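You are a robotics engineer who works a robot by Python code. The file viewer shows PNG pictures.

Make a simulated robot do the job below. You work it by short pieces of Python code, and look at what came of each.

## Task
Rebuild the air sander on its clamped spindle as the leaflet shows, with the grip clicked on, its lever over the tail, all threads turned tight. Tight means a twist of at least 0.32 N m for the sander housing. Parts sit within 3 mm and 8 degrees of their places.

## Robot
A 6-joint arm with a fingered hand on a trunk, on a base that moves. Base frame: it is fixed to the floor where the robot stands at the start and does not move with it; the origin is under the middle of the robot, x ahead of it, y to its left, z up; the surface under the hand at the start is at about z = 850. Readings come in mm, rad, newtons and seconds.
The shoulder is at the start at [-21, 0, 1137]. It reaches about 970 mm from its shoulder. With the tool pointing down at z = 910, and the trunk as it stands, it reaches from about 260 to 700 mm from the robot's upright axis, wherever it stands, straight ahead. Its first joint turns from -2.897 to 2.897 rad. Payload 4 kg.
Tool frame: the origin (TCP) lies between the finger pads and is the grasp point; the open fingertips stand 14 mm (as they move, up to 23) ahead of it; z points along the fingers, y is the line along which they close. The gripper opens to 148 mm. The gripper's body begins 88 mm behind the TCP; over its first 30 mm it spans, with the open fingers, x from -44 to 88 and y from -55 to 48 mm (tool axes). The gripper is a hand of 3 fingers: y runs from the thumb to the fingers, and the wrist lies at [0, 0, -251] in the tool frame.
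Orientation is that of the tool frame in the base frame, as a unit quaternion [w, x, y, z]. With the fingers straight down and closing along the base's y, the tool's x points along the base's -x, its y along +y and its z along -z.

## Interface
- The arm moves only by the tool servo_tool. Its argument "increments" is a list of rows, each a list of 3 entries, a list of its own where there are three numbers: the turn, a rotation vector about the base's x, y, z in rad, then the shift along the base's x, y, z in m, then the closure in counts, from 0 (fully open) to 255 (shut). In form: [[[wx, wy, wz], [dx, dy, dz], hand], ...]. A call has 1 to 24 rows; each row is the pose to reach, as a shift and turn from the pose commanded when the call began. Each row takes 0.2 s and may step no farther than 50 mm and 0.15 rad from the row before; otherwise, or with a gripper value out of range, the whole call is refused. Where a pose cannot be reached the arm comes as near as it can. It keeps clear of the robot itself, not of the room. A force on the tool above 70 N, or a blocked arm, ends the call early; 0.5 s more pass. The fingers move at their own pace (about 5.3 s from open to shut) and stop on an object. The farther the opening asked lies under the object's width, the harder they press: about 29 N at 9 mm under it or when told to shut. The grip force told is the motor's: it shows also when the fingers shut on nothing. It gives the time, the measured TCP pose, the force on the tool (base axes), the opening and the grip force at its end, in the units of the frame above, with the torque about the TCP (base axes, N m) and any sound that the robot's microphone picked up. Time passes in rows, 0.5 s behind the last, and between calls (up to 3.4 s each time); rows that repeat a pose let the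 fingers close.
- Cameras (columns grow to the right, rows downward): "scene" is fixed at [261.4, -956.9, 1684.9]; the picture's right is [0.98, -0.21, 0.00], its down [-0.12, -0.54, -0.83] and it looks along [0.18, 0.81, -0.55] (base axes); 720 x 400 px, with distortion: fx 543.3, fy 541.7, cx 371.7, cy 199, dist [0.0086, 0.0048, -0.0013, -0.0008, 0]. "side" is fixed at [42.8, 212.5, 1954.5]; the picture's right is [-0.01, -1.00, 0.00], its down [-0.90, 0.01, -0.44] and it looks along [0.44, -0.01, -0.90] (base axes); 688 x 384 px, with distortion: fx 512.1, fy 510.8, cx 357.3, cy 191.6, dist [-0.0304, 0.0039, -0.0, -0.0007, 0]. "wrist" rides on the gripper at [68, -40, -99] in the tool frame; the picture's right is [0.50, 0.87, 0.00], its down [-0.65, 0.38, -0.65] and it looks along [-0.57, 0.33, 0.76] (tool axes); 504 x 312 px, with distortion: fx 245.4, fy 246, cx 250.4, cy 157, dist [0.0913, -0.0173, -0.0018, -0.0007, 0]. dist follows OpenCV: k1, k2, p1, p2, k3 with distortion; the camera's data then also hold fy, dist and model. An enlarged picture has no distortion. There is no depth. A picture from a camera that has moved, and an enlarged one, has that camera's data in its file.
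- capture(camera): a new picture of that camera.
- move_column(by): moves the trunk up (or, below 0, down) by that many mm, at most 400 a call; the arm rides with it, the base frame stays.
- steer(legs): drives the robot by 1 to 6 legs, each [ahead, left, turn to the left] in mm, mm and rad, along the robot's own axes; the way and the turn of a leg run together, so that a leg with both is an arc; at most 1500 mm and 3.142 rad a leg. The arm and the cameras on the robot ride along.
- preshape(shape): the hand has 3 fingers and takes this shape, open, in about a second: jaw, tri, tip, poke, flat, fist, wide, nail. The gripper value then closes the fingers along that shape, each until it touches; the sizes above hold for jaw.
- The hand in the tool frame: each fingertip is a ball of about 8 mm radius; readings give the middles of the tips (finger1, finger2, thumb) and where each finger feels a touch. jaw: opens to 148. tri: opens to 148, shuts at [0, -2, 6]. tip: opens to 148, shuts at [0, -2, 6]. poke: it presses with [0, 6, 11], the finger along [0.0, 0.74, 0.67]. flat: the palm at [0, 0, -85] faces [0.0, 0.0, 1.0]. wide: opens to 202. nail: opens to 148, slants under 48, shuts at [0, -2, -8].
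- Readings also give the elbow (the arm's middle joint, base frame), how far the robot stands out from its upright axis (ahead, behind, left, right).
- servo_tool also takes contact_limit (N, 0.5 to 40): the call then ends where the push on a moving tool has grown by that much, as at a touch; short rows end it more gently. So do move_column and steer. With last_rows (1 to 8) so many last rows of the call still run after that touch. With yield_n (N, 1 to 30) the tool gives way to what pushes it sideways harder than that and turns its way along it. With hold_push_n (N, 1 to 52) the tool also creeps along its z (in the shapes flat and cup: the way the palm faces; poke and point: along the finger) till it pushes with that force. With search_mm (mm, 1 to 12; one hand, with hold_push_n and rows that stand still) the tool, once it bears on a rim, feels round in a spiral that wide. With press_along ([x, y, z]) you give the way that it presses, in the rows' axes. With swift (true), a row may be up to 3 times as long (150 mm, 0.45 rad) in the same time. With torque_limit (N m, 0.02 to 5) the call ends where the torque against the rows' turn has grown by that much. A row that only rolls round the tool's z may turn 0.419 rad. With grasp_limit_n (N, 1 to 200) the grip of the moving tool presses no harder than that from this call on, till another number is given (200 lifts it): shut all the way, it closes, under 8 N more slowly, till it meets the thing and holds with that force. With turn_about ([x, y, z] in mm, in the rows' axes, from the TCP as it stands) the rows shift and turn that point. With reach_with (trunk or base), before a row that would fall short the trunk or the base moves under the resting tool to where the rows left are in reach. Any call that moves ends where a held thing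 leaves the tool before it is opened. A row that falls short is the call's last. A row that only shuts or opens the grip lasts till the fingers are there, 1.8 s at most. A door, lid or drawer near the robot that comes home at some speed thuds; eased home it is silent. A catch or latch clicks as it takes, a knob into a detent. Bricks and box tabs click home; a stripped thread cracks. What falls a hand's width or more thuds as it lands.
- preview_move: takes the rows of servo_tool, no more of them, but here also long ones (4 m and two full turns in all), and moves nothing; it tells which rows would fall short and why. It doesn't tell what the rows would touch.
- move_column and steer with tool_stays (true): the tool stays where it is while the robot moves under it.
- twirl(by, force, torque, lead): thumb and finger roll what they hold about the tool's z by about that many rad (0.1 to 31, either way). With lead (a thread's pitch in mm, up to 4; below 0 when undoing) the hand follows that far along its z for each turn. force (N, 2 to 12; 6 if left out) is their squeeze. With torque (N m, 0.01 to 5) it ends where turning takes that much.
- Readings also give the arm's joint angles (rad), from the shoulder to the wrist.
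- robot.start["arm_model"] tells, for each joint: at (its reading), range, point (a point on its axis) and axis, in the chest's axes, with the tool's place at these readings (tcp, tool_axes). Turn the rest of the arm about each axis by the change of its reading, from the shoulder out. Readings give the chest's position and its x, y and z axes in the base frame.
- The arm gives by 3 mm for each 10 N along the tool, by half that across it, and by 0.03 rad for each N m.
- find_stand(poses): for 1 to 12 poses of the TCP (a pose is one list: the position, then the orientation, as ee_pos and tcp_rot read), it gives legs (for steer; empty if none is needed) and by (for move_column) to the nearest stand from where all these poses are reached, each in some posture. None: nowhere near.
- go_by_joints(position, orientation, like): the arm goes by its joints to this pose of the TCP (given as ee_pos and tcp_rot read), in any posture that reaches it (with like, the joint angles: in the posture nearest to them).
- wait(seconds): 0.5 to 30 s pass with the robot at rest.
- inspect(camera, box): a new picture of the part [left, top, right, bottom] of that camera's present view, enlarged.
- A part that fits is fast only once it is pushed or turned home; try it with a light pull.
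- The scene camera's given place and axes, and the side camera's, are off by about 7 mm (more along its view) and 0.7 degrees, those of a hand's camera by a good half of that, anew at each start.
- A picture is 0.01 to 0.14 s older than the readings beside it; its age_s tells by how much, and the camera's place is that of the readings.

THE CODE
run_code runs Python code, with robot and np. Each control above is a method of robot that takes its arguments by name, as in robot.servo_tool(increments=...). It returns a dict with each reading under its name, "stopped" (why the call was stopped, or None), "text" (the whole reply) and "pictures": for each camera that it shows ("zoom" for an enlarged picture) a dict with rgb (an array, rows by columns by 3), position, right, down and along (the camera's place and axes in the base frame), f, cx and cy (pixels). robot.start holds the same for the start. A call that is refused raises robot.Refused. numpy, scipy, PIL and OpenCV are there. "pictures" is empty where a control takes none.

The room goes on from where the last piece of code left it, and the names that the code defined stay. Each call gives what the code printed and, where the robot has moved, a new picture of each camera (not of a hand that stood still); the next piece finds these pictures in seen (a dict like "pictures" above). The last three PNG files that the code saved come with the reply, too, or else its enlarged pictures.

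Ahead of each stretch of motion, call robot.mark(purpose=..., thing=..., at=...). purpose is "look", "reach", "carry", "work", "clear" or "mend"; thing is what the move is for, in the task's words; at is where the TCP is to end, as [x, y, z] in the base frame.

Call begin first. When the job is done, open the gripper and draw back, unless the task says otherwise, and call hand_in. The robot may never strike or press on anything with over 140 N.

Request:
begin()

```text
The code runs in /workdir/runs/start0.
time: 0.0
ee_pos: [432.1, -131.4, 1201.4]
tcp_rot: [0.001, 0.0, 1.0, 0.0]
force: [-0.2, 0.0, 1.0]
wrist_torque: [0.02, -0.02, -0.02]
grip_width: 147.8
finger_force: 0.1
shape: jaw
fingertips: [[71.1, 41.2, 5.9], [-71.6, 40.7, 5.7], [-1.1, -81.3, 5.8]]
joint angles: [0.307, 0.127, 0.0, 1.55, 0.037, 1.349, -1.885]
elbow: [105.4, -24.4, 1490.1]
trunk travel left (down, up): [-285.0, 32.0]
robot x, y, heading: [0.6, 1.0, -0.002]
stands out: [516.0, 270.0, 359.0, 260.0]
chest position: [-51.0, -1.5, 1140.1]
chest axes: [[0.9927, 0.0, -0.1202], [0.0, 1.0, 0.0], [0.1202, 0.0, 0.9927]]
at 0 s; pictures: scene, wrist, side
```

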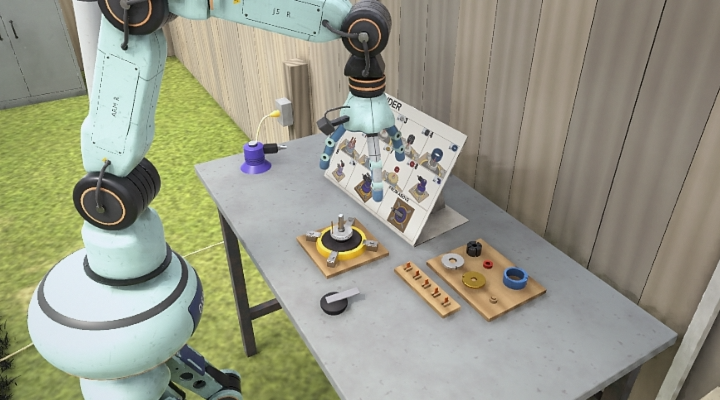

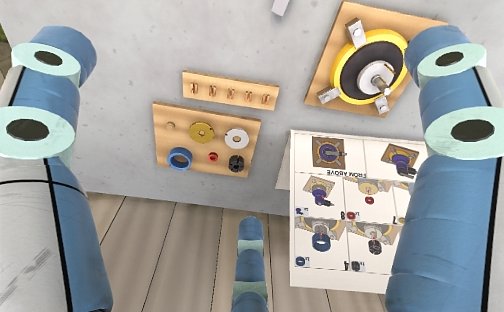

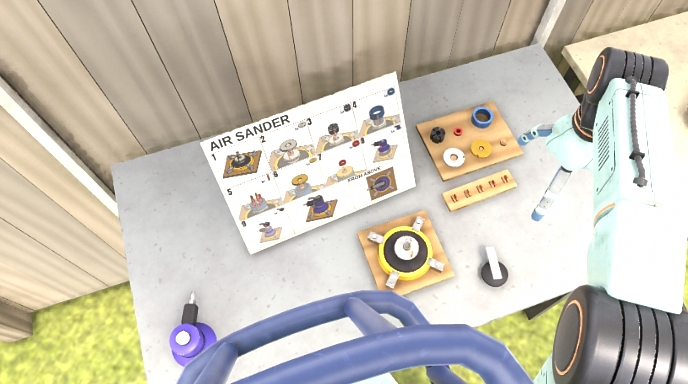

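```python
from PIL import Image
print(robot.start.keys())
print(robot.start['text'])
print(robot.start['arm_model'])
for k,v in robot.start['pictures'].items():
    print(k,{a:b for a,b in v.items() if a!='rgb'}, v['rgb'].shape)
r=robot.inspect(camera='side',box=[195,65,425,260])
print(r['text'])
z=r['pictures']['zoom']; print({a:b for a,b in z.items() if a!='rgb'}, z['rgb'].shape)
```

```text
dict_keys(['stopped', 'text', 'time', 'ee_pos', 'tcp_rot', 'force', 'wrist_torque', 'grip_width', 'finger_force', 'shape', 'fingertips', 'joint angles', 'elbow', 'trunk travel left (down, up)', 'robot x, y, heading', 'stands out', 'chest position', 'chest axes', 'pictures', 'arm_model'])
time: 0.0
ee_pos: [432.1, -131.4, 1201.4]
tcp_rot: [0.001, 0.0, 1.0, 0.0]
force: [-0.2, 0.0, 1.0]
wrist_torque: [0.02, -0.02, -0.02]
grip_width: 147.8
finger_force: 0.1
shape: jaw
fingertips: [[71.1, 41.2, 5.9], [-71.6, 40.7, 5.7], [-1.1, -81.3, 5.8]]
joint angles: [0.307, 0.127, 0.0, 1.55, 0.037, 1.349, -1.885]
elbow: [105.4, -24.4, 1490.1]
trunk travel left (down, up): [-285.0, 32.0]
robot x, y, heading: [0.6, 1.0, -0.002]
stands out: [516.0, 270.0, 359.0, 260.0]
chest position: [-51.0, -1.5, 1140.1]
chest axes: [[0.9927, 0.0, -0.1202], [0.0, 1.0, 0.0], [0.1202, 0.0, 0.9927]]
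{'at': [0.3077, 0.12689, 0.0, 1.55003, 0.03752, 1.34931, -1.88461], 'range': [[-2.86234, 2.86234], [-1.46608, 2.05949], [0.0, 0.0], [0.03491, 2.56563], [-2.86234, 2.86234], [-2.00713, 2.00713], [-3.00197, 3.00197]], 'point': [[30.0, 0.0, -167.5], [30.0, 0.0, 0.0], [43.6, -4.3, 111.4], [111.1, -25.8, 366.6], [219.7, -60.3, 392.7], [442.5, -131.1, 367.8], [450.9, -131.1, 298.3]], 'axis': [[0.0, 0.0, -1.0], [0.3029, 0.953, 0.0], [0.0, 0.0, 0.0], [0.3029, 0.953, 0.0], [0.9477, -0.3012, -0.106], [0.3065, 0.9512, 0.0372], [0.1208, -0.0001, -0.9927]], 'slides': [False, False, False, False, False, False, False], 'tcp': [472.7, -131.1, 118.9], 'tool_axes': [[-0.9927, 0.0, -0.1208], [0.0, 1.0, -0.0001], [0.1208, -0.0001, -0.9927]]}
scene {'position': array([ 261.4, -956.9, 1684.9]), 'right': array([ 0.9771, -0.2126,  0.    ]), 'down': array([-0.1178, -0.5417, -0.8323]), 'along': array([ 0.1769,  0.8132, -0.5544]), 'f': 543.3, 'cx': 371.7, 'cy': 199.0, 'fy': 541.7, 'dist': array([ 0.0086,  0.0048, -0.0013, -0.0008,  0.    ]), 'model': 'radial', 'age_s': 0.035} (400, 720, 3)
wrist {'position': array([ 366.1, -172. , 1301.4]), 'right': array([-0.501 ,  0.8654, -0.001 ]), 'down': array([0.6539, 0.3794, 0.6546]), 'along': array([ 0.5669,  0.3273, -0.7559]), 'f': 245.4, 'cx': 250.4, 'cy': 157.0, 'fy': 246.0, 'dist': array([ 0.0913, -0.0173, -0.0018, -0.0007,  0.    ]), 'model': 'radial', 'age_s': 0.013} (312, 504, 3)
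side {'position': array([  42.8,  212.5, 1954.5]), 'right': array([-0.0143, -0.9999,  0.    ]), 'down': array([-0.8976,  0.0128, -0.4406]), 'along': array([ 0.4405, -0.0063, -0.8977]), 'f': 512.1, 'cx': 357.3, 'cy': 191.6, 'fy': 510.8, 'dist': array([-0.0304,  0.0039, -0.    , -0.0007,  0.    ]), 'model': 'radial', 'age_s': 0.018} (384, 688, 3)
1.95 times; it has an f, cx and cy of its own
{'position': array([  42.8,  212.5, 1954.5]), 'right': array([-0.0143, -0.9999,  0.    ]), 'down': array([-0.8976,  0.0128, -0.4406]), 'along': array([ 0.4405, -0.0063, -0.8977]), 'f': 997.1, 'cx': 436.4, 'cy': 248.1, 'age_s': 0.018} (382, 688, 3)
at 0 s; pictures: 002_zoom.png
```

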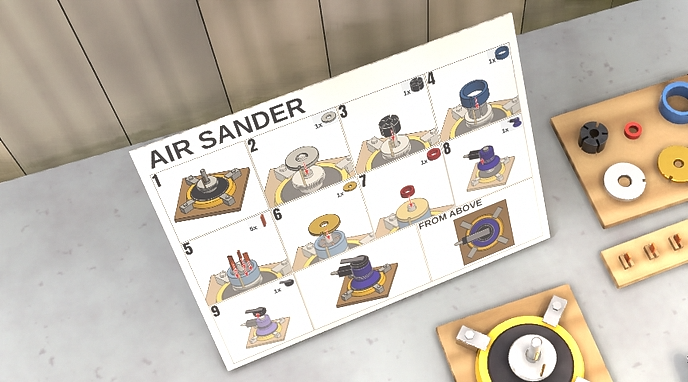

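```python
def zoom(cam,box,name=None):
    r=robot.inspect(camera=cam,box=[int(b) for b in box])
    z=r['pictures']['zoom']
    if name: Image.fromarray(z['rgb']).save(name)
    return z
def zc(cam,cx,cy,mag=6,name=None):
    W,H={'side':(688,384),'scene':(720,400),'wrist':(504,312)}[cam]
    w=W/mag/2;h=H/mag/2
    cx=min(max(cx,w),W-w);cy=min(max(cy,h),H-h)
    return zoom(cam,[round(cx-w),round(cy-h),round(cx+w),round(cy+h)],name)
a=zc('side',265,160,6,'a.png');b=zc('side',355,125,6,'b.png');c=zc('side',285,195,6,'c.png')
```

```text
at 0 s; pictures: a.png, b.png, c.png
```

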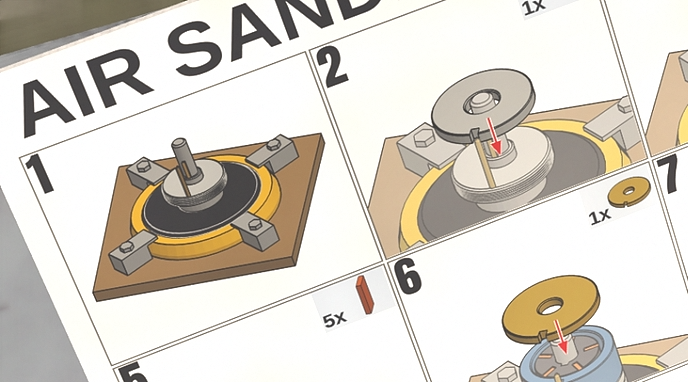

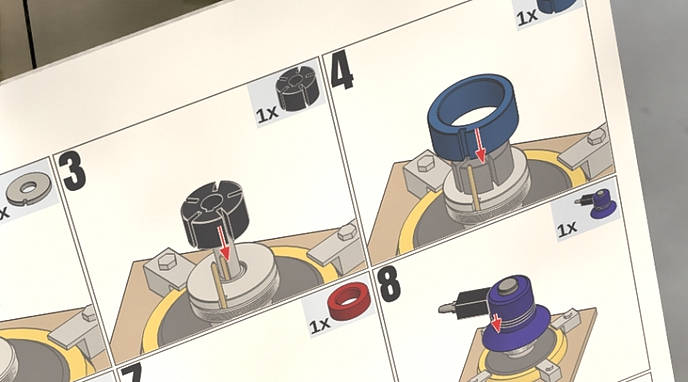

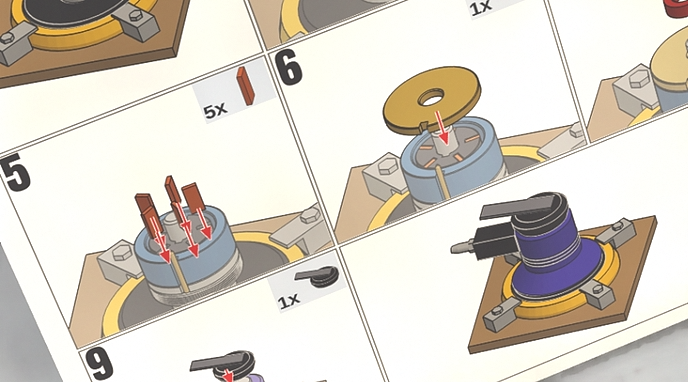

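```python
a=zc('side',365,160,6,'a.png');b=zc('side',295,220,6,'b.png');c=zc('side',375,185,6,'c.png')
```

```text
at 0 s; pictures: a.png, b.png, c.png
```

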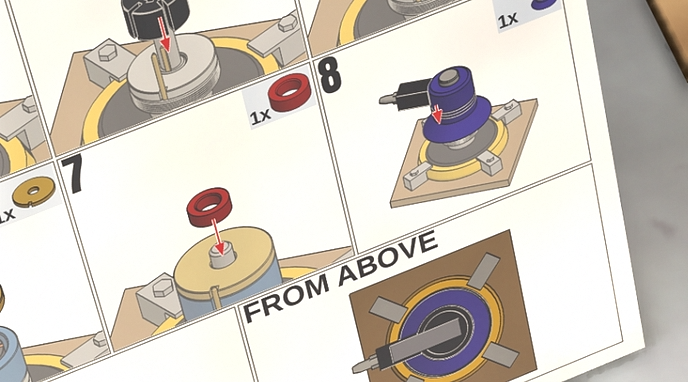

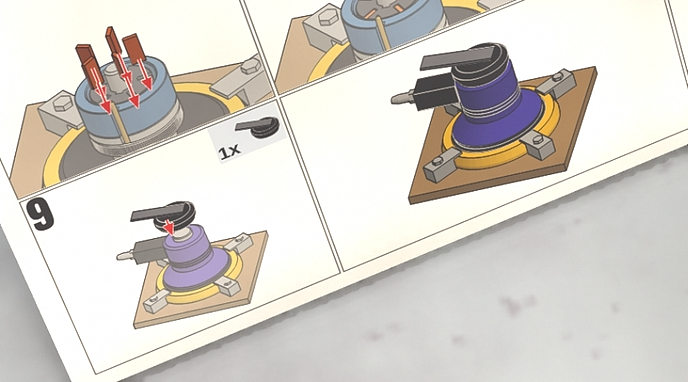

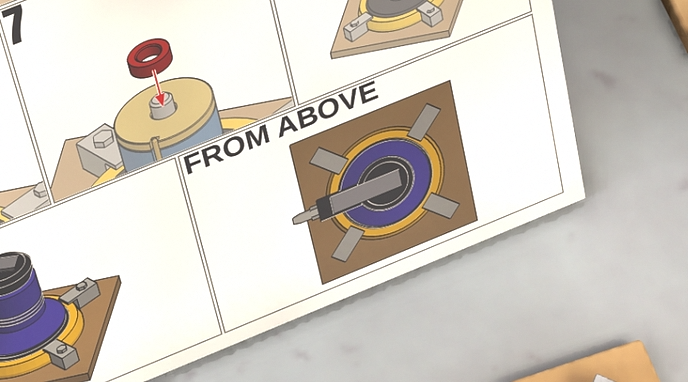

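```python
S_tray=zc('side',470,138,5,'a.png');S_vane=zc('side',480,187,6,'b.png');S_sp=zc('side',406,248,5,'c.png')
```

```text
at 0 s; pictures: a.png, b.png, c.png
```

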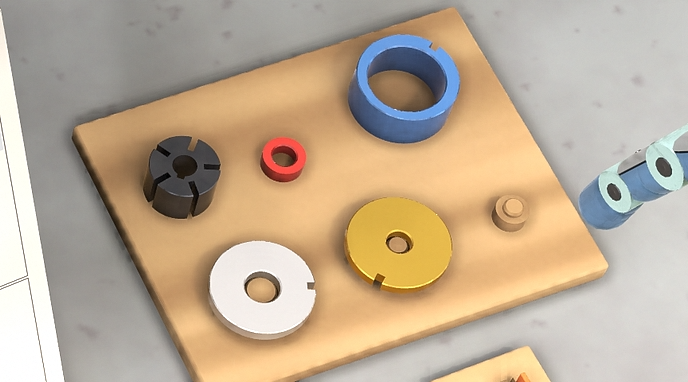

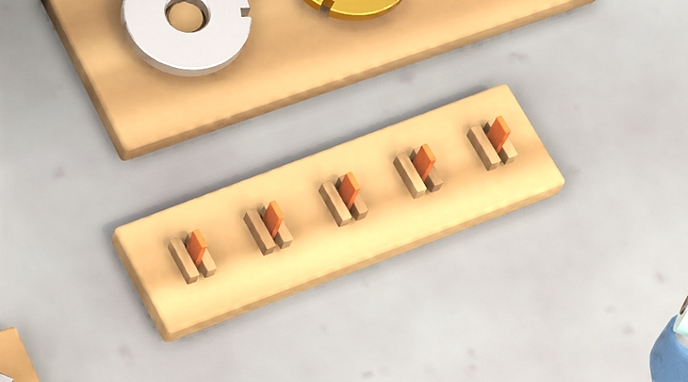

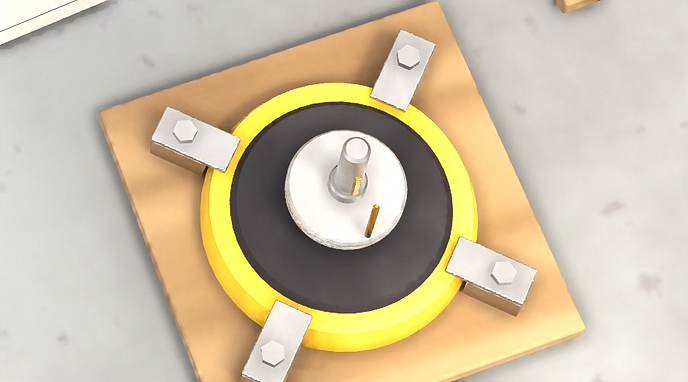

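```python
C_tray=zc('scene',485,272,6,'a.png');C_vane=zc('scene',428,288,6,'b.png');C_sp=zc('scene',342,240,6,'c.png')
```

```text
at 0 s; pictures: a.png, b.png, c.png
```

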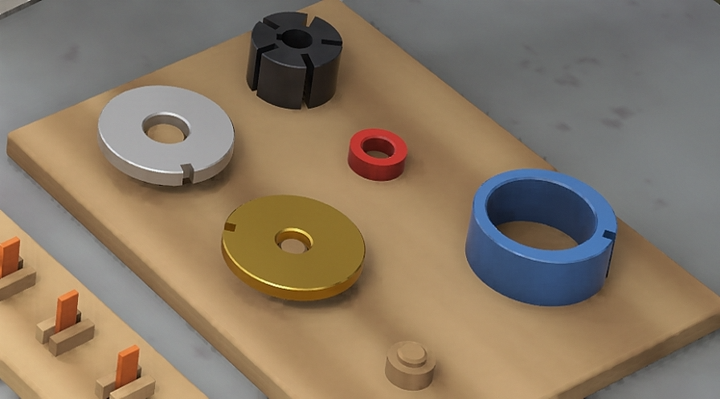

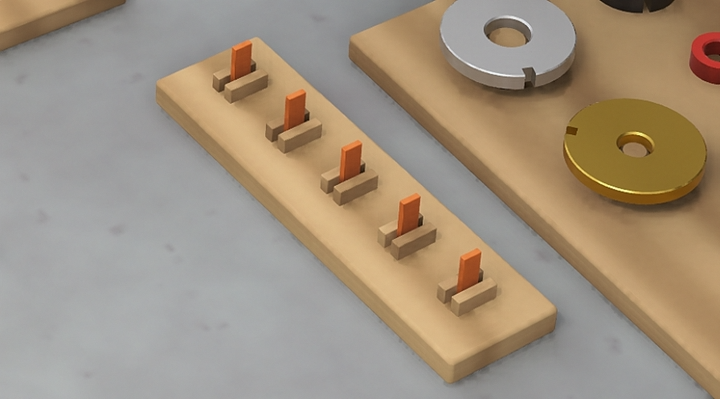

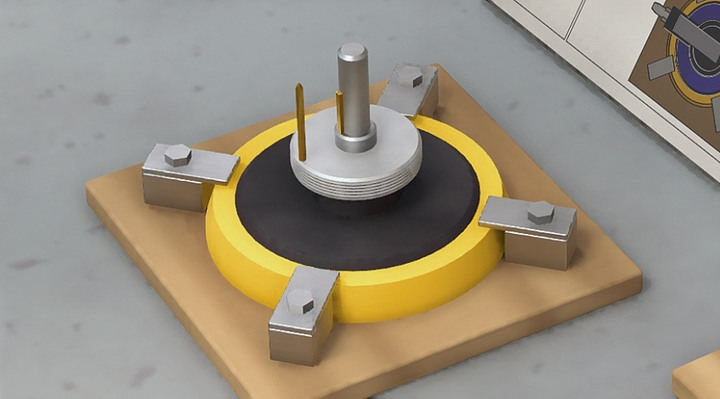

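```python
C_h=zc('scene',262,155,6,'a.png');C_g=zc('scene',340,300,6,'b.png');S_g=zc('side',494,268,6,'c.png')
```

```text
at 0 s; pictures: a.png, b.png, c.png
```

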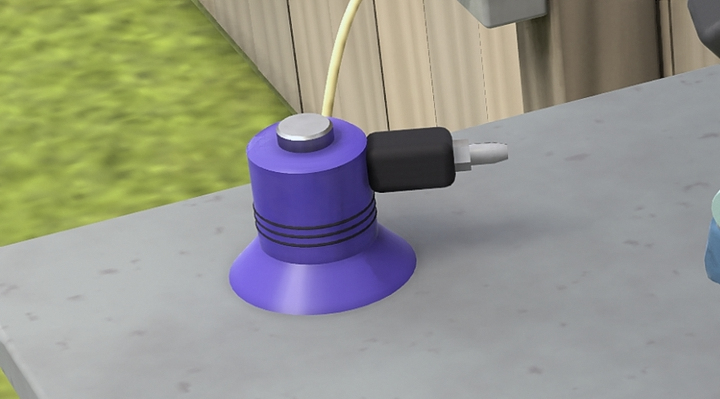

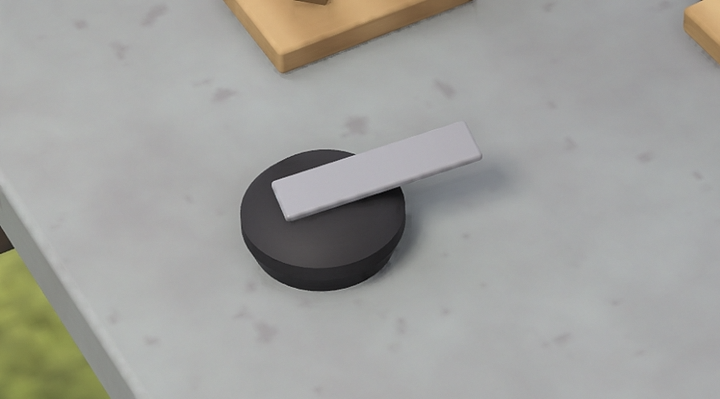

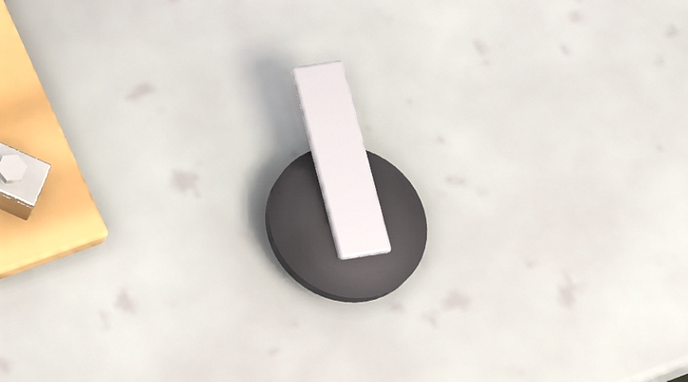

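```python
S_h=zc('side',192,330,4,'a.png');W_tray=zc('wrist',207,130,3,'b.png');W_sp=zc('wrist',372,70,3,'c.png')
```

```text
at 0 s; pictures: a.png, b.png, c.png
```

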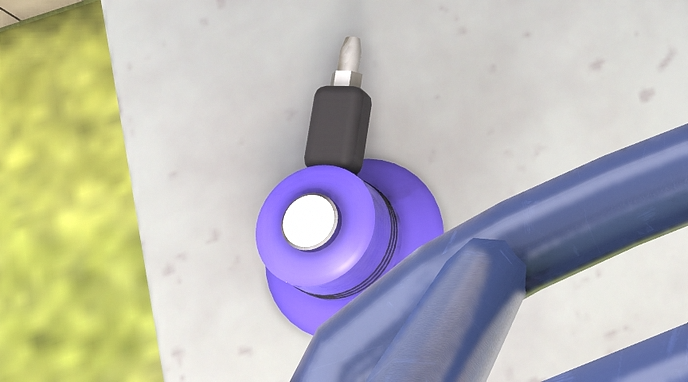

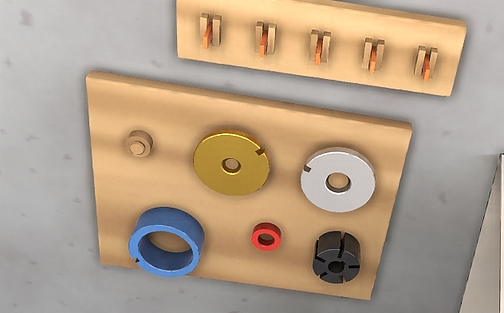

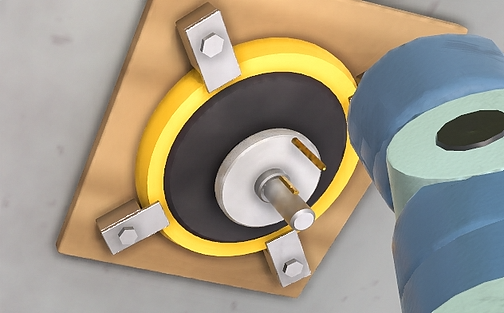

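```python
import cv2, pickle
from scipy.optimize import least_squares
from scipy.spatial.transform import Rotation as Rot
np.set_printoptions(precision=2,suppress=True,linewidth=150)
def Rc(z): 
    M=np.array([z['right'],z['down'],z['along']]).T
    U,s,Vt=np.linalg.svd(M); return U@Vt
def ray0(z,uv):
    d=Rc(z)@np.array([(uv[0]-z['cx'])/z['f'],(uv[1]-z['cy'])/z.get('fy',z['f']),1.0]); return np.array(z['position']),d/np.linalg.norm(d)
def tri_rays(rs):
    A=np.zeros((3,3));b=np.zeros(3)
    for o,d in rs:
        M=np.eye(3)-np.outer(d,d);A+=M;b+=M@o
    p=np.linalg.solve(A,b)
    return p,[round(float(np.linalg.norm(np.cross(p-o,d))),2) for o,d in rs]
F={
'silver':[(S_tray,(262,286)),(C_tray,(166,128)),(W_tray,(338,182))],
'gold':[(S_tray,(399,241)),(C_tray,(294,240)),(W_tray,(231,164))],
'red':[(S_tray,(284,156)),(C_tray,(378,147)),(W_tray,(266,238))],
'rotor':[(S_tray,(184,166)),(C_tray,(296,38)),(W_tray,(337,267))],
'blue':[(S_tray,(408,78)),(C_tray,(545,213)),(W_tray,(163,249))],
'peg':[(S_tray,(513,206)),(C_tray,(411,351)),(W_tray,(137,146))],
'shaft':[(S_sp,(357,149)),(C_sp,(352,50)),(W_sp,(304,220))],
'pin':[(S_sp,(376,206)),(C_sp,(299,83)),(W_sp,(326,169))],
'house':[(S_h,(309,221)),(C_h,(304,126))],
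'tailtip':[(S_h,(352,38)),(C_h,(507,151))],
'lev1':[(S_g,(294,68)),(C_g,(463,121))],
'lev2':[(S_g,(342,61)),(C_g,(483,157))],
'lev3':[(S_g,(391,251)),(C_g,(287,219))],
'lev4':[(S_g,(339,258)),(C_g,(271,182))],
'v1':[(S_vane,(198,238)),(C_vane,(241,45))],
'v5':[(S_vane,(503,124)),(C_vane,(470,253))],
}
for k,v in F.items():
    print(k,*tri_rays([ray0(z,uv) for z,uv in v]))
a=zoom('scene',[0,0,360,200],'a.png');b=zc('scene',365,150,3,'b.png');c=zc('side',560,165,3,'c.png')
for z in (S_tray,C_tray,W_tray): print({a:b for a,b in z.items() if a!='rgb'}, z['rgb'].shape)
```

```text
silver [664.53 -34.43 859.49] [6.65, 8.54, 1.9]
gold [ 689.84 -106.86  858.88] [6.85, 8.19, 2.11]
red [745.57 -55.26 852.76] [6.19, 8.81, 2.75]
rotor [731.09   0.26 867.89] [5.67, 9.32, 3.76]
blue [ 782.96 -121.68  867.96] [6.06, 8.25, 3.72]
peg [ 711.2  -169.1   855.82] [7.37, 8.3, 3.19]
shaft [418.92  98.78 936.3 ] [7.77, 7.34, 5.07]
pin [395.72  91.29 928.94] [7.93, 7.17, 5.49]
house [226.69 557.09 912.56] [6.2, 6.2]
tailtip [327.01 554.79 888.72] [6.79, 6.79]
lev1 [425.58 -83.64 863.78] [7.27, 7.27]
lev2 [ 428.93 -102.63  862.6 ] [6.93, 6.93]
lev3 [ 355.81 -112.97  856.69] [7.03, 7.03]
lev4 [353.14 -93.2  856.77] [7.27, 7.27]
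v1 [557.03 -27.71 865.1 ] [7.56, 7.56]
v5 [ 606.33 -155.85  865.51] [7.42, 7.42]
{'position': array([  42.8,  212.5, 1954.5]), 'right': array([-0.01, -1.  ,  0.  ]), 'down': array([-0.9 ,  0.01, -0.44]), 'along': array([ 0.44, -0.01, -0.9 ]), 'f': 2534.8, 'cx': -216.3, 'cy': 458.1, 'age_s': 0.018} (382, 688, 3)
{'position': array([ 261.4, -956.9, 1684.9]), 'right': array([ 0.98, -0.21,  0.  ]), 'down': array([-0.12, -0.54, -0.83]), 'along': array([ 0.18,  0.81, -0.55]), 'f': 3260.0, 'cx': -320.1, 'cy': -240.4, 'age_s': 0.035} (399, 720, 3)
{'position': array([ 366.1, -172. , 1301.4]), 'right': array([-0.5 ,  0.87, -0.  ]), 'down': array([0.65, 0.38, 0.65]), 'along': array([ 0.57,  0.33, -0.76]), 'f': 747.1, 'cx': 379.7, 'cy': 236.7, 'age_s': 0.013} (313, 504, 3)
at 0 s; pictures: a.png, b.png, c.png
```

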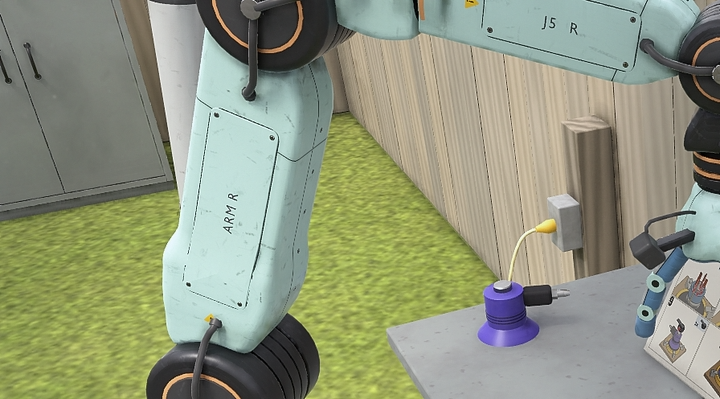

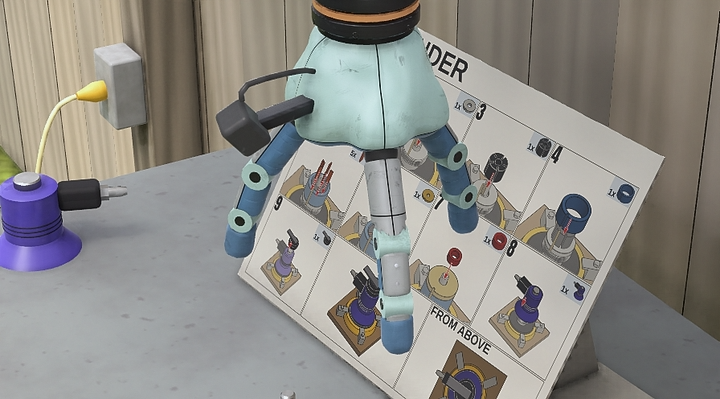

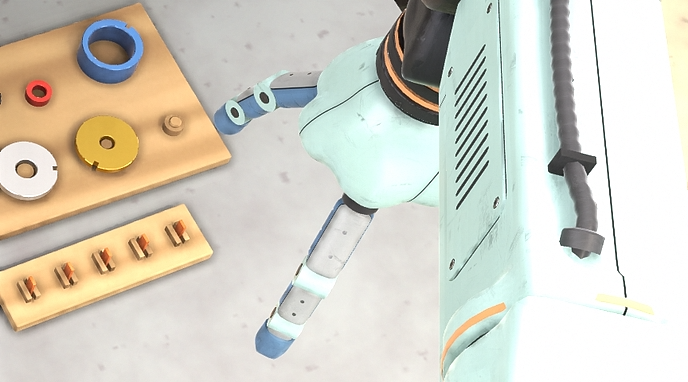

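```python
PICS=[]
STATE=dict(robot.start)
def tagz(z,cam):
    z['cam']=cam; z['t']=STATE['time']; z['ee']=np.array(STATE['ee_pos']); z['q']=np.array(STATE['tcp_rot']); z['tips']=np.array(STATE['fingertips']); z['R0']=Rc(z); z['id']=len(PICS); PICS.append(z); return z
for z in (S_tray,S_vane,S_sp,S_g,S_h): tagz(z,'side')
for z in (C_tray,C_vane,C_sp,C_g,C_h): tagz(z,'scene')
for z in (W_tray,W_sp): tagz(z,'wrist')
_zc=zc
def zc(cam,cx,cy,mag=6,name=None): return tagz(_zc(cam,cx,cy,mag,name),cam)
CAL={c:np.zeros(6) for c in ('side','scene','wrist')}
def campose(z,cal=None):
    c=(cal or CAL)[z['cam']]
    return np.array(z['position'])+z['R0']@c[:3], z['R0']@Rot.from_rotvec(c[3:]).as_matrix()
def proj(z,P,cal=None):
    p,R=campose(z,cal); X=(np.asarray(P,float)-p)@R
    return np.stack([z['cx']+z['f']*X[...,0]/X[...,2], z['cy']+z.get('fy',z['f'])*X[...,1]/X[...,2]],-1)
def ray(z,uv,cal=None):
    p,R=campose(z,cal); uv=np.asarray(uv,float)
    d=np.stack([(uv[...,0]-z['cx'])/z['f'],(uv[...,1]-z['cy'])/z.get('fy',z['f']),np.ones(uv.shape[:-1])],-1)@R.T
    return p,d/np.linalg.norm(d,axis=-1,keepdims=True)
def onz(z,uv,h,cal=None):
    p,d=ray(z,uv,cal); return p+d*((h-p[2])/d[...,2])[...,None]
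def Rq(q): return Rot.from_quat([q[1],q[2],q[3],q[0]])
print(repr(STATE['tcp_rot']),repr(STATE['ee_pos']),list(robot.start['pictures']['wrist']['right']))
tips=np.array(STATE['ee_pos'])+Rq(STATE['tcp_rot']).apply(STATE['fingertips']);print(tips)
C_hand=zc('scene',362,170,6,'a.png');S_hand=zc('side',535,178,3.8,'b.png');W_hand=zc('wrist',250,250,2.5,'c.png')
for z in (C_hand,S_hand,W_hand): print(proj(z,tips))
```

```text
[0.001, 0.0, 1.0, 0.0] [432.1, -131.4, 1201.4] [np.float64(-0.501), np.float64(0.8654), np.float64(-0.001)]
[[ 361.01  -90.2  1195.36]
 [ 503.71  -90.7  1195.84]
 [ 433.21 -212.7  1195.6 ]]
[[132.71 131.18]
 [586.28  82.77]
 [452.59 315.19]]
[[367.33 345.53]
 [315.66  63.53]
 [610.54 194.27]]
[[ 691.69 -321.  ]
 [ 257.82  102.73]
 [-155.59 -314.11]]
at 0 s; pictures: a.png, b.png, c.png
```

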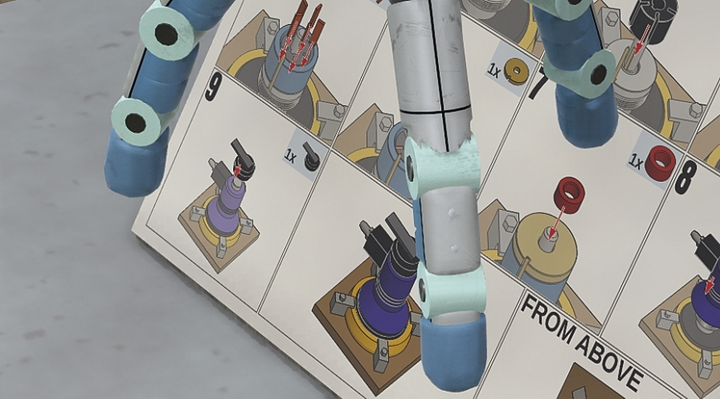

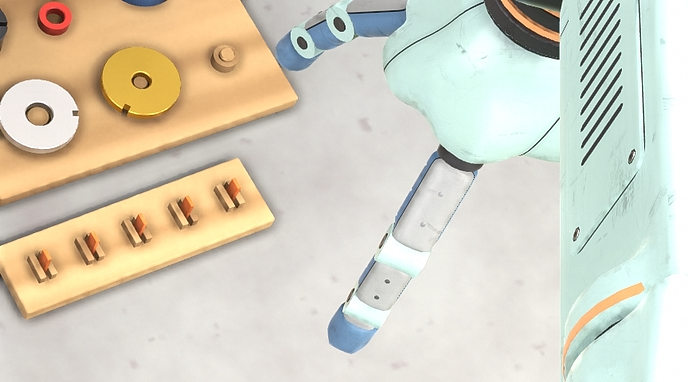

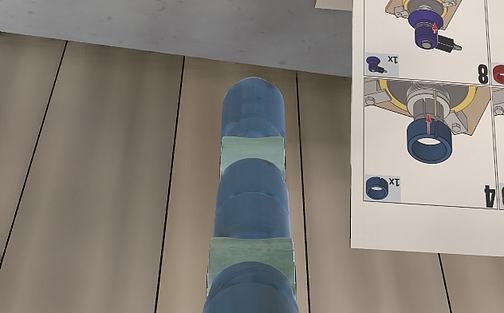

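```python
F.update({
'b1':[(S_sp,(185,130)),(W_sp,None)],
'b2':[(S_sp,(408,56)),(C_sp,(541,210)),(W_sp,(294,269))],
'b3':[(S_sp,(504,271)),(C_sp,(300,299)),(W_sp,(127,236))],
'b4':[(S_sp,(273,353)),(C_sp,(178,152)),(W_sp,(212,45))],
})
for k in ('b1','b2','b3','b4'): del F[k]
for nm,z,uvs in (('S',S_sp,[(185,130),(408,56),(504,271),(273,353)]),('C',C_sp,[(410,73),(541,210),(300,299),(178,152)]),('W',W_sp,[(294,269),(127,236),(212,45)])):
    print(nm,onz(z,uvs,875))
```

```text
S [[460.62 168.41 875.  ]
 [495.47  64.93 875.  ]
 [392.1   29.48 875.  ]
 [356.42 133.11 875.  ]]
C [[447.22 152.45 875.  ]
 [481.56  49.   875.  ]
 [378.72  14.61 875.  ]
 [344.17 118.17 875.  ]]
W [[451.38 172.26 875.  ]
 [487.24  64.12 875.  ]
 [380.7   28.34 875.  ]]
at 0 s; pictures: none, as the robot has not moved
```

```python
F.update({
'b1':[(S_sp,(185,130)),(C_sp,(410,73)),(W_sp,(294,269))],
'b2':[(S_sp,(408,56)),(C_sp,(541,210)),(W_sp,(127,236))],
'b3':[(S_sp,(504,271)),(C_sp,(300,299)),(W_sp,(212,45))],
'b4':[(S_sp,(273,353)),(C_sp,(178,152))],
})
KN=[(C_hand,(134,169),tips[0],4),(C_hand,(588,121),tips[1],4),(C_hand,(454,361),tips[2],4),(S_hand,(349,333),tips[0],3),(S_hand,(295,53),tips[1],3),(W_hand,(253,105),tips[1],4)]
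cams=['side','scene','wrist']
PRI={'side':np.array([5,5,9,.009,.009,.009]),'scene':np.array([5,5,9,.009,.009,.009]),'wrist':np.array([2,2,2.5,.005,.005,.005])}
keys=list(F)
def unpack(x):
    cal={c:x[6*i:6*i+6]*PRI[c] for i,c in enumerate(cams)}
    return cal,dict(zip(keys,x[18:].reshape(-1,3)))
def res(x):
    cal,P=unpack(x); r=[x[:18]]
    for k in keys:
        for z,uv in F[k]: r.append((proj(z,P[k],cal)-uv)/1.0)
    for z,uv,p,s in KN: r.append((proj(z,p,cal)-uv)/s)
    r.append([(P[a][2]-P[b][2])/0.1 for a,b in (('b1','b2'),('b2','b3'),('b3','b4'),('v1','v5'),('lev1','lev2'),('lev3','lev4'))])
    return np.concatenate(r)
x0=np.concatenate([np.zeros(18)]+[tri_rays([ray0(z,uv) for z,uv in F[k]])[0] for k in keys])
s=least_squares(res,x0,loss='soft_l1',f_scale=1.5)
cal,P=unpack(s.x)
for c in cams: print(c,cal[c][:3],np.degrees(cal[c][3:]))
for k in keys: print(k,P[k],[proj(z,P[k],cal)-uv for z,uv in F[k]])
for z,uv,p,sg in KN: print(proj(z,p,cal)-uv)
cov=np.linalg.inv(s.jac.T@s.jac); print(np.sqrt(np.diag(cov))[18:].reshape(-1,3)[[0,6,8]])
CAL.update(cal)
```

```text
side [ 1.21  0.87 -3.39] [-0.27  0.39  0.08]
scene [-0.91 -5.97  1.9 ] [ 0.36  0.03 -0.06]
wrist [1.32 0.14 1.57] [ 0.07 -0.13 -0.22]
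silver [652.99 -40.16 878.87] [array([-0.  ,  0.32]), array([ 0.35, -0.28]), array([ 0.03, -0.37])]
gold [ 677.93 -110.71  878.13] [array([-0.02,  0.28]), array([-0.03,  0.06]), array([-0.18,  0.47])]
red [732.49 -60.49 871.84] [array([-0.19, -0.08]), array([-0.12, -0.03]), array([-0.41, -0.13])]
rotor [718.35  -6.38 886.18] [array([-0.32, -0.28]), array([-0.05, -0.39]), array([-0.67, -1.59])]
blue [ 769.62 -125.02  886.24] [array([ 0.2 , -1.16]), array([-0.75,  0.79]), array([0.37, 0.88])]
peg [ 699.09 -171.37  874.59] [array([0.14, 0.78]), array([ 0.25, -0.07]), array([0.05, 0.59])]
shaft [414.34  91.19 951.63] [array([0.05, 0.13]), array([0.05, 0.02]), array([0.03, 0.13])]
pin [391.69  84.   944.23] [array([-0.13, -0.04]), array([-0.4 , -0.22]), array([-0.55, -0.05])]
house [223.07 543.35 935.18] [array([-0.01, -0.03]), array([-0.03,  0.01])]
tailtip [321.61 540.56 911.72] [array([0.03, 0.21]), array([ 0.18, -0.08])]
lev1 [418.61 -87.39 882.43] [array([-0.65,  0.44]), array([0.44, 0.85])]
lev2 [ 421.68 -106.41  882.41] [array([ 0.59, -1.04]), array([-0.93, -0.59])]
lev3 [ 349.69 -116.15  875.85] [array([-0.01, -0.49]), array([-0.44,  0.09])]
lev4 [347.09 -96.56 875.85] [array([-0.02,  0.27]), array([ 0.25, -0.02])]
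v1 [547.89 -32.98 885.02] [array([0.27, 0.58]), array([ 0.46, -0.64])]
v5 [ 596.32 -159.76  885.03] [array([-0.2 ,  0.43]), array([0.34, 0.1 ])]
b1 [448.84 160.43 886.85] [array([-0.76, -0.06]), array([-0.11,  0.7 ]), array([-0.48, -0.27])]
b2 [483.27  57.13 886.83] [array([ 0.65, -0.47]), array([ 0.2 , -0.29]), array([ 1.2 , -0.27])]
b3 [380.63  22.29 886.83] [array([0.86, 0.25]), array([ 0.41, -0.42]), array([0.7 , 0.26])]
b4 [345.86 125.66 886.84] [array([-0.33, -0.33]), array([-0.24,  0.61])]
[-0.17  1.58]
[0.05 1.18]
[ 0.3 -3.9]
[-1.9   0.03]
[ 1.31 -0.07]
[ 1.09 -0.45]
[[1.92 1.63 2.58]
 [1.22 1.77 2.05]
 [2.54 4.83 3.62]]
at 0 s; pictures: none, as the robot has not moved
```

```python
def ortho(z,c,half=32,ppm=6,grid=True):
    # top-down view: +x up, +y left
    n=int(2*half*ppm); g=(np.arange(n)-(n-1)/2)/ppm
    U,V=np.meshgrid(g,g); Pw=np.stack([c[0]-V,c[1]-U,np.full_like(U,c[2])],-1)
    uv=proj(z,Pw).astype(np.float32)
    im=cv2.remap(z['rgb'],uv[...,0],uv[...,1],cv2.INTER_CUBIC)
    if grid:
        m=(n-1)/2
        for k in range(-int(half)//5*5,int(half)+1,5):
            cv2.circle(im,(int(round(m+k*ppm)),int(round(m))),1,(0,255,0),-1);cv2.circle(im,(int(round(m)),int(round(m+k*ppm))),1,(0,255,0),-1)
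    return im
def save(name,ims,cols=None):
    if isinstance(ims,list):
        cols=cols or len(ims)
        H=max(i.shape[0] for i in ims);W=max(i.shape[1] for i in ims)
        rows=(len(ims)+cols-1)//cols
        out=np.zeros((rows*H,cols*W,3),np.uint8)
        for k,i in enumerate(ims): out[k//cols*H:k//cols*H+i.shape[0],k%cols*W:k%cols*W+i.shape[1]]=i
        ims=out
    Image.fromarray(ims).save(name)
FULL={c:tagz(dict(robot.start['pictures'][c]),c) for c in cams}
def fullpix(cam,P):
    z=FULL[cam]; p,R=campose(z); X=(np.asarray(P,float)-p)@R
    uv,_=cv2.projectPoints(X.reshape(1,3),np.zeros(3),np.zeros(3),np.array([[z['f'],0,z['cx']],[0,z['fy'],z['cy']],[0,0,1]]),np.array(z['dist']))
    return uv.ravel()
def look(cam,P,mag=6,n=1,name=None):
    u,v=fullpix(cam,P); z=zc(cam,u,v,mag)
    if n>1:
        acc=z['rgb'].astype(float)
        for i in range(n-1): acc+=_zc(cam,u,v,mag)['rgb']
        z['rgb']=np.round(acc/n).astype(np.uint8)
    if name: save(name,z['rgb'])
    return z
import time
t=time.time()
V={}
for k in ('silver','gold','rotor','blue','red','shaft'):
    V[k]=[look(c,P[k]-(np.array([0,0,25]) if k=='shaft' else 0)) for c in cams]
print(time.time()-t)
def gam(im,g=0.6): return (255*(im/255.)**g).astype(np.uint8)
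save('a.png',[ortho(z,P[k]) for k in ('silver','gold') for z in V[k]],3)
save('b.png',[gam(ortho(z,P['rotor'],21.3,9)) for z in V['rotor']]+[ortho(z,P['blue']) for z in V['blue']],3)
save('c.png',[cv2.resize(z['rgb'][z['rgb'].shape[0]//2-130:z['rgb'].shape[0]//2+130,z['rgb'].shape[1]//2-120:z['rgb'].shape[1]//2+120],None,fx=2,fy=2,interpolation=cv2.INTER_CUBIC) for z in V['shaft']])
```

```text
12.495199203491211
at 0 s; pictures: a.png, b.png, c.png
```

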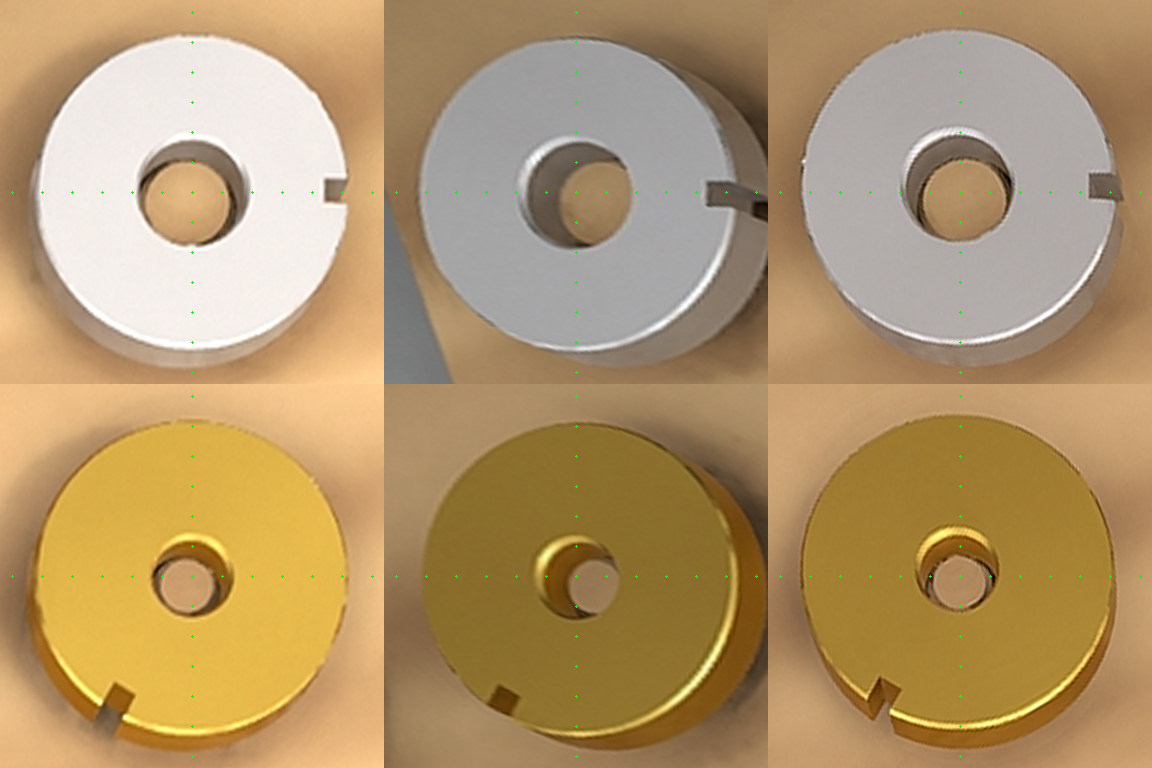

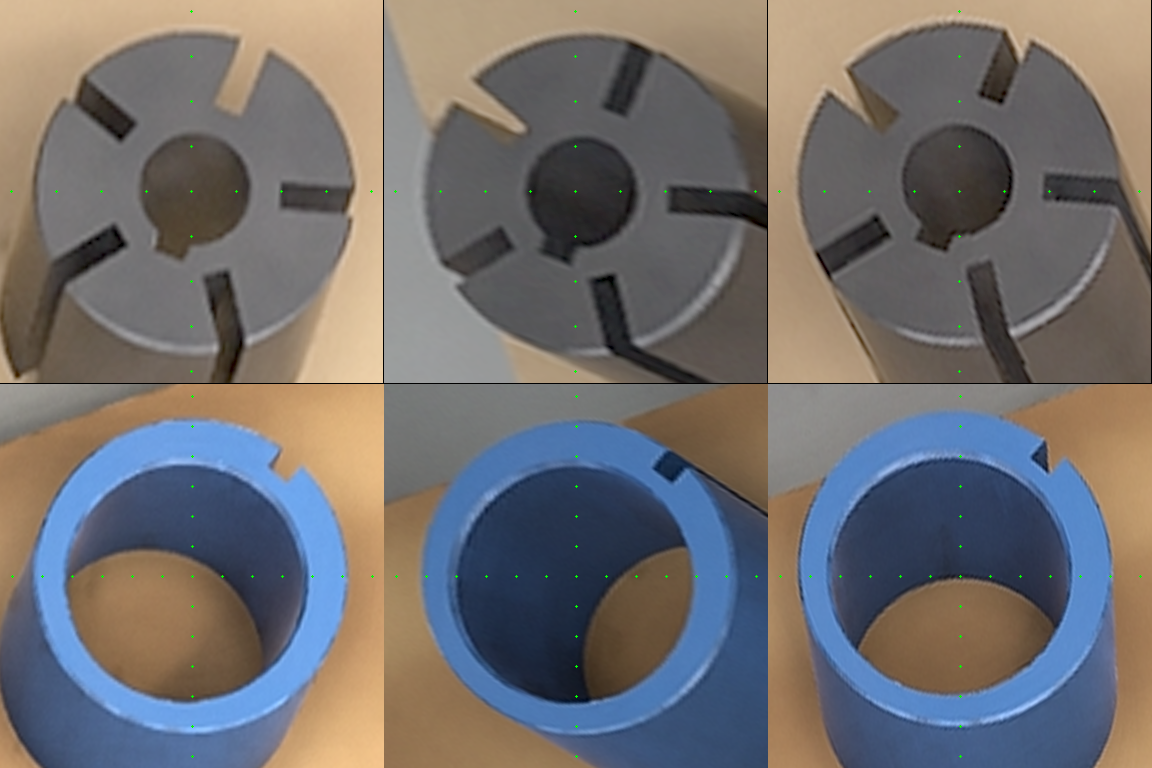

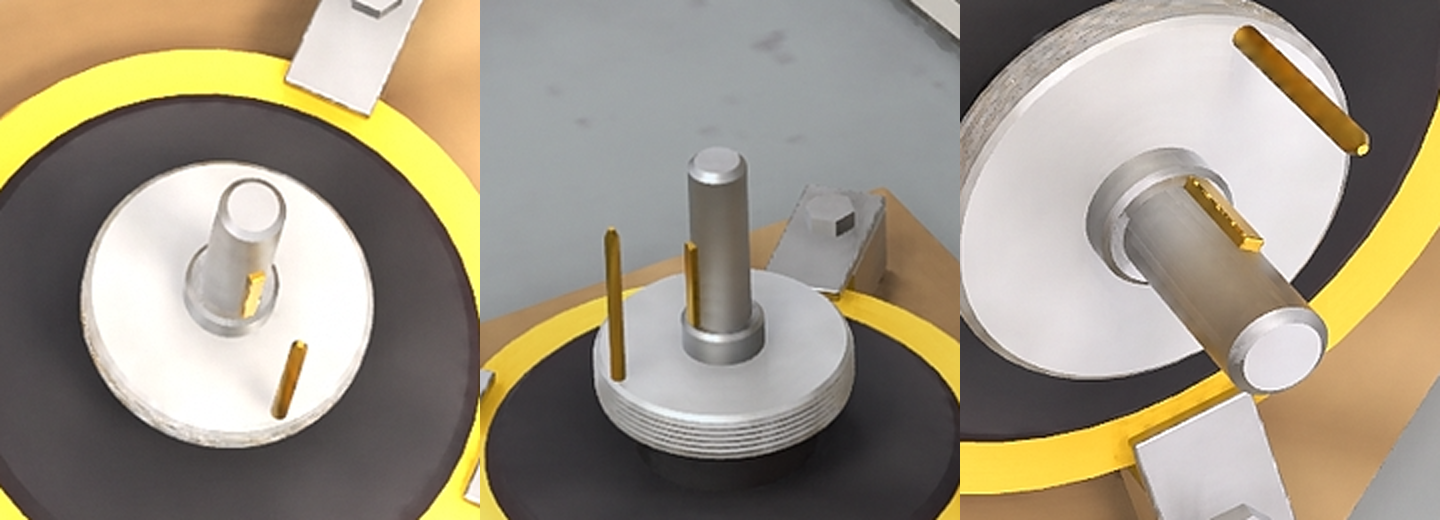

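```python
def rayfull(cam,uv,z=None):
    z=z or FULL[cam]; p,R=campose(z)
    n=cv2.undistortPoints(np.array([[uv]],float),np.array([[z['f'],0,z['cx']],[0,z['fy'],z['cy']],[0,0,1]]),np.array(z['dist'])).ravel()
    d=R@np.array([n[0],n[1],1]); return p,d/np.linalg.norm(d)
def fz(cam,uv,h):
    p,d=rayfull(cam,uv); return p+d*(h-p[2])/d[2]
print('table',[fz('scene',uv,850) for uv in [(194,165),(326,399),(678,335)]],[fz('side',uv,850) for uv in [(112,166),(541,45),(460,328),(560,297)]])
print('leaflet TR',tri_rays([rayfull('side',(397,72)),rayfull('scene',(467,135))]))
print('leaflet BR',tri_rays([rayfull('side',(416,187)),rayfull('scene',(414,245))]))
print('leaflet BL',tri_rays([rayfull('side',(250,254)),rayfull('scene',(324,176))]))
print('leaflet foot',fz('scene',(469,220),850))
def quat(psi):
    q=(Rot.from_euler('z',psi,degrees=True)*Rq([0,0,1,0])).as_quat(); return [float(q[3]),float(q[0]),float(q[1]),float(q[2])]
poses={'blue':[770,-125,878]+quat(-9),'red':[732,-60,872]+quat(0),'rotor':[718,-6,880]+quat(-52),'sp':[414,91,920]+quat(-12),'sp2':[414,91,1060]+quat(-12),'grip':[360,-105,870]+quat(0),'house':[223,543,915]+quat(0),'blueup':[770,-125,980]+quat(-9)}
print(robot.find_stand(poses=list(poses.values()))['text'])
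print(robot.find_stand(poses=[v for k,v in poses.items() if k!='house'])['text'])
for k in ('silver','rotor','blue','gold','red'):
    d=(P[k]-STATE['ee_pos'])/1000
    print(k,robot.preview_move(increments=[[[0,0,0],list(d),0]])['text'])
a=zoom('scene',[0,200,360,400],'a.png');b=zoom('side',[172,192,516,384],'b.png')
save('c.png',[ortho(z,P[k]) for k in ('silver','blue') for z in (W_tray,V[k][2])],2)
```

```text
table [array([ 36.21, 598.89, 850.  ]), array([ 313.8 , -329.86,  850.  ]), array([1034.93, -329.84,  850.  ])] [array([657.34, 799.8 , 850.  ]), array([1029.8, -331.7,  850. ]), array([249.13, -18.25, 850.  ]), array([ 311.61, -246.49,  850.  ])]
leaflet TR (array([ 719.84,  112.38, 1119.74]), [0.55, 0.55])
leaflet BR (array([585.36,  54.62, 860.19]), [2.68, 2.68])
leaflet BL (array([420.4 , 440.2 , 855.54]), [1.03, 1.03])
leaflet foot [764.7  141.23 850.  ]
legs: None
by: None
legs: [[225.0, -225.0, 0.0], [0.0, 0.0, 0.262]]
by: -200.0
silver every row is in reach
fingertips at the last pose, as now bent (base frame): [[583.0, 1.0, 873.0], [725.0, 1.0, 873.0], [654.0, -122.0, 873.0]]
rotor would fall short: row 1 (row 1: the arm is stretched; short by 24.0 mm and 0.0 rad; no clear posture reaches the last pose from here; it does with the base 100.0 mm ahead and 0.0 to the left; it does with the tool turned by [0.367, -0.367, 0.0] rad about the base axes; with reach_with the robot looks for a place from which the rows are in reach)
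fingertips at the last pose, as now bent (base frame): [[648.0, 35.0, 880.0], [790.0, 35.0, 880.0], [719.0, -88.0, 880.0]]
blue would fall short: row 1 (row 1: the arm is stretched; short by 112.0 mm and 0.0 rad; no clear posture reaches the last pose from here; it does with the base 200.0 mm ahead and 0.0 to the left; with reach_with the robot looks for a place from which the rows are in reach)
fingertips at the last pose, as now bent (base frame): [[699.0, -84.0, 880.0], [841.0, -84.0, 880.0], [770.0, -207.0, 880.0]]
gold every row is in reach
fingertips at the last pose, as now bent (base frame): [[608.0, -69.0, 872.0], [750.0, -69.0, 872.0], [679.0, -192.0, 872.0]]
red would fall short: row 1 (row 1: the arm is stretched; short by 49.0 mm and 0.0 rad; no clear posture reaches the last pose from here; it does with the base 100.0 mm ahead and 0.0 to the left; it does with the tool turned by [0.0, -0.524, 0.0] rad about the base axes; with reach_with the robot looks for a place from which the rows are in reach)
fingertips at the last pose, as now bent (base frame): [[662.0, -19.0, 866.0], [804.0, -19.0, 866.0], [733.0, -142.0, 866.0]]
at 0 s; pictures: scene, wrist, side, a.png, b.png, c.png
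```

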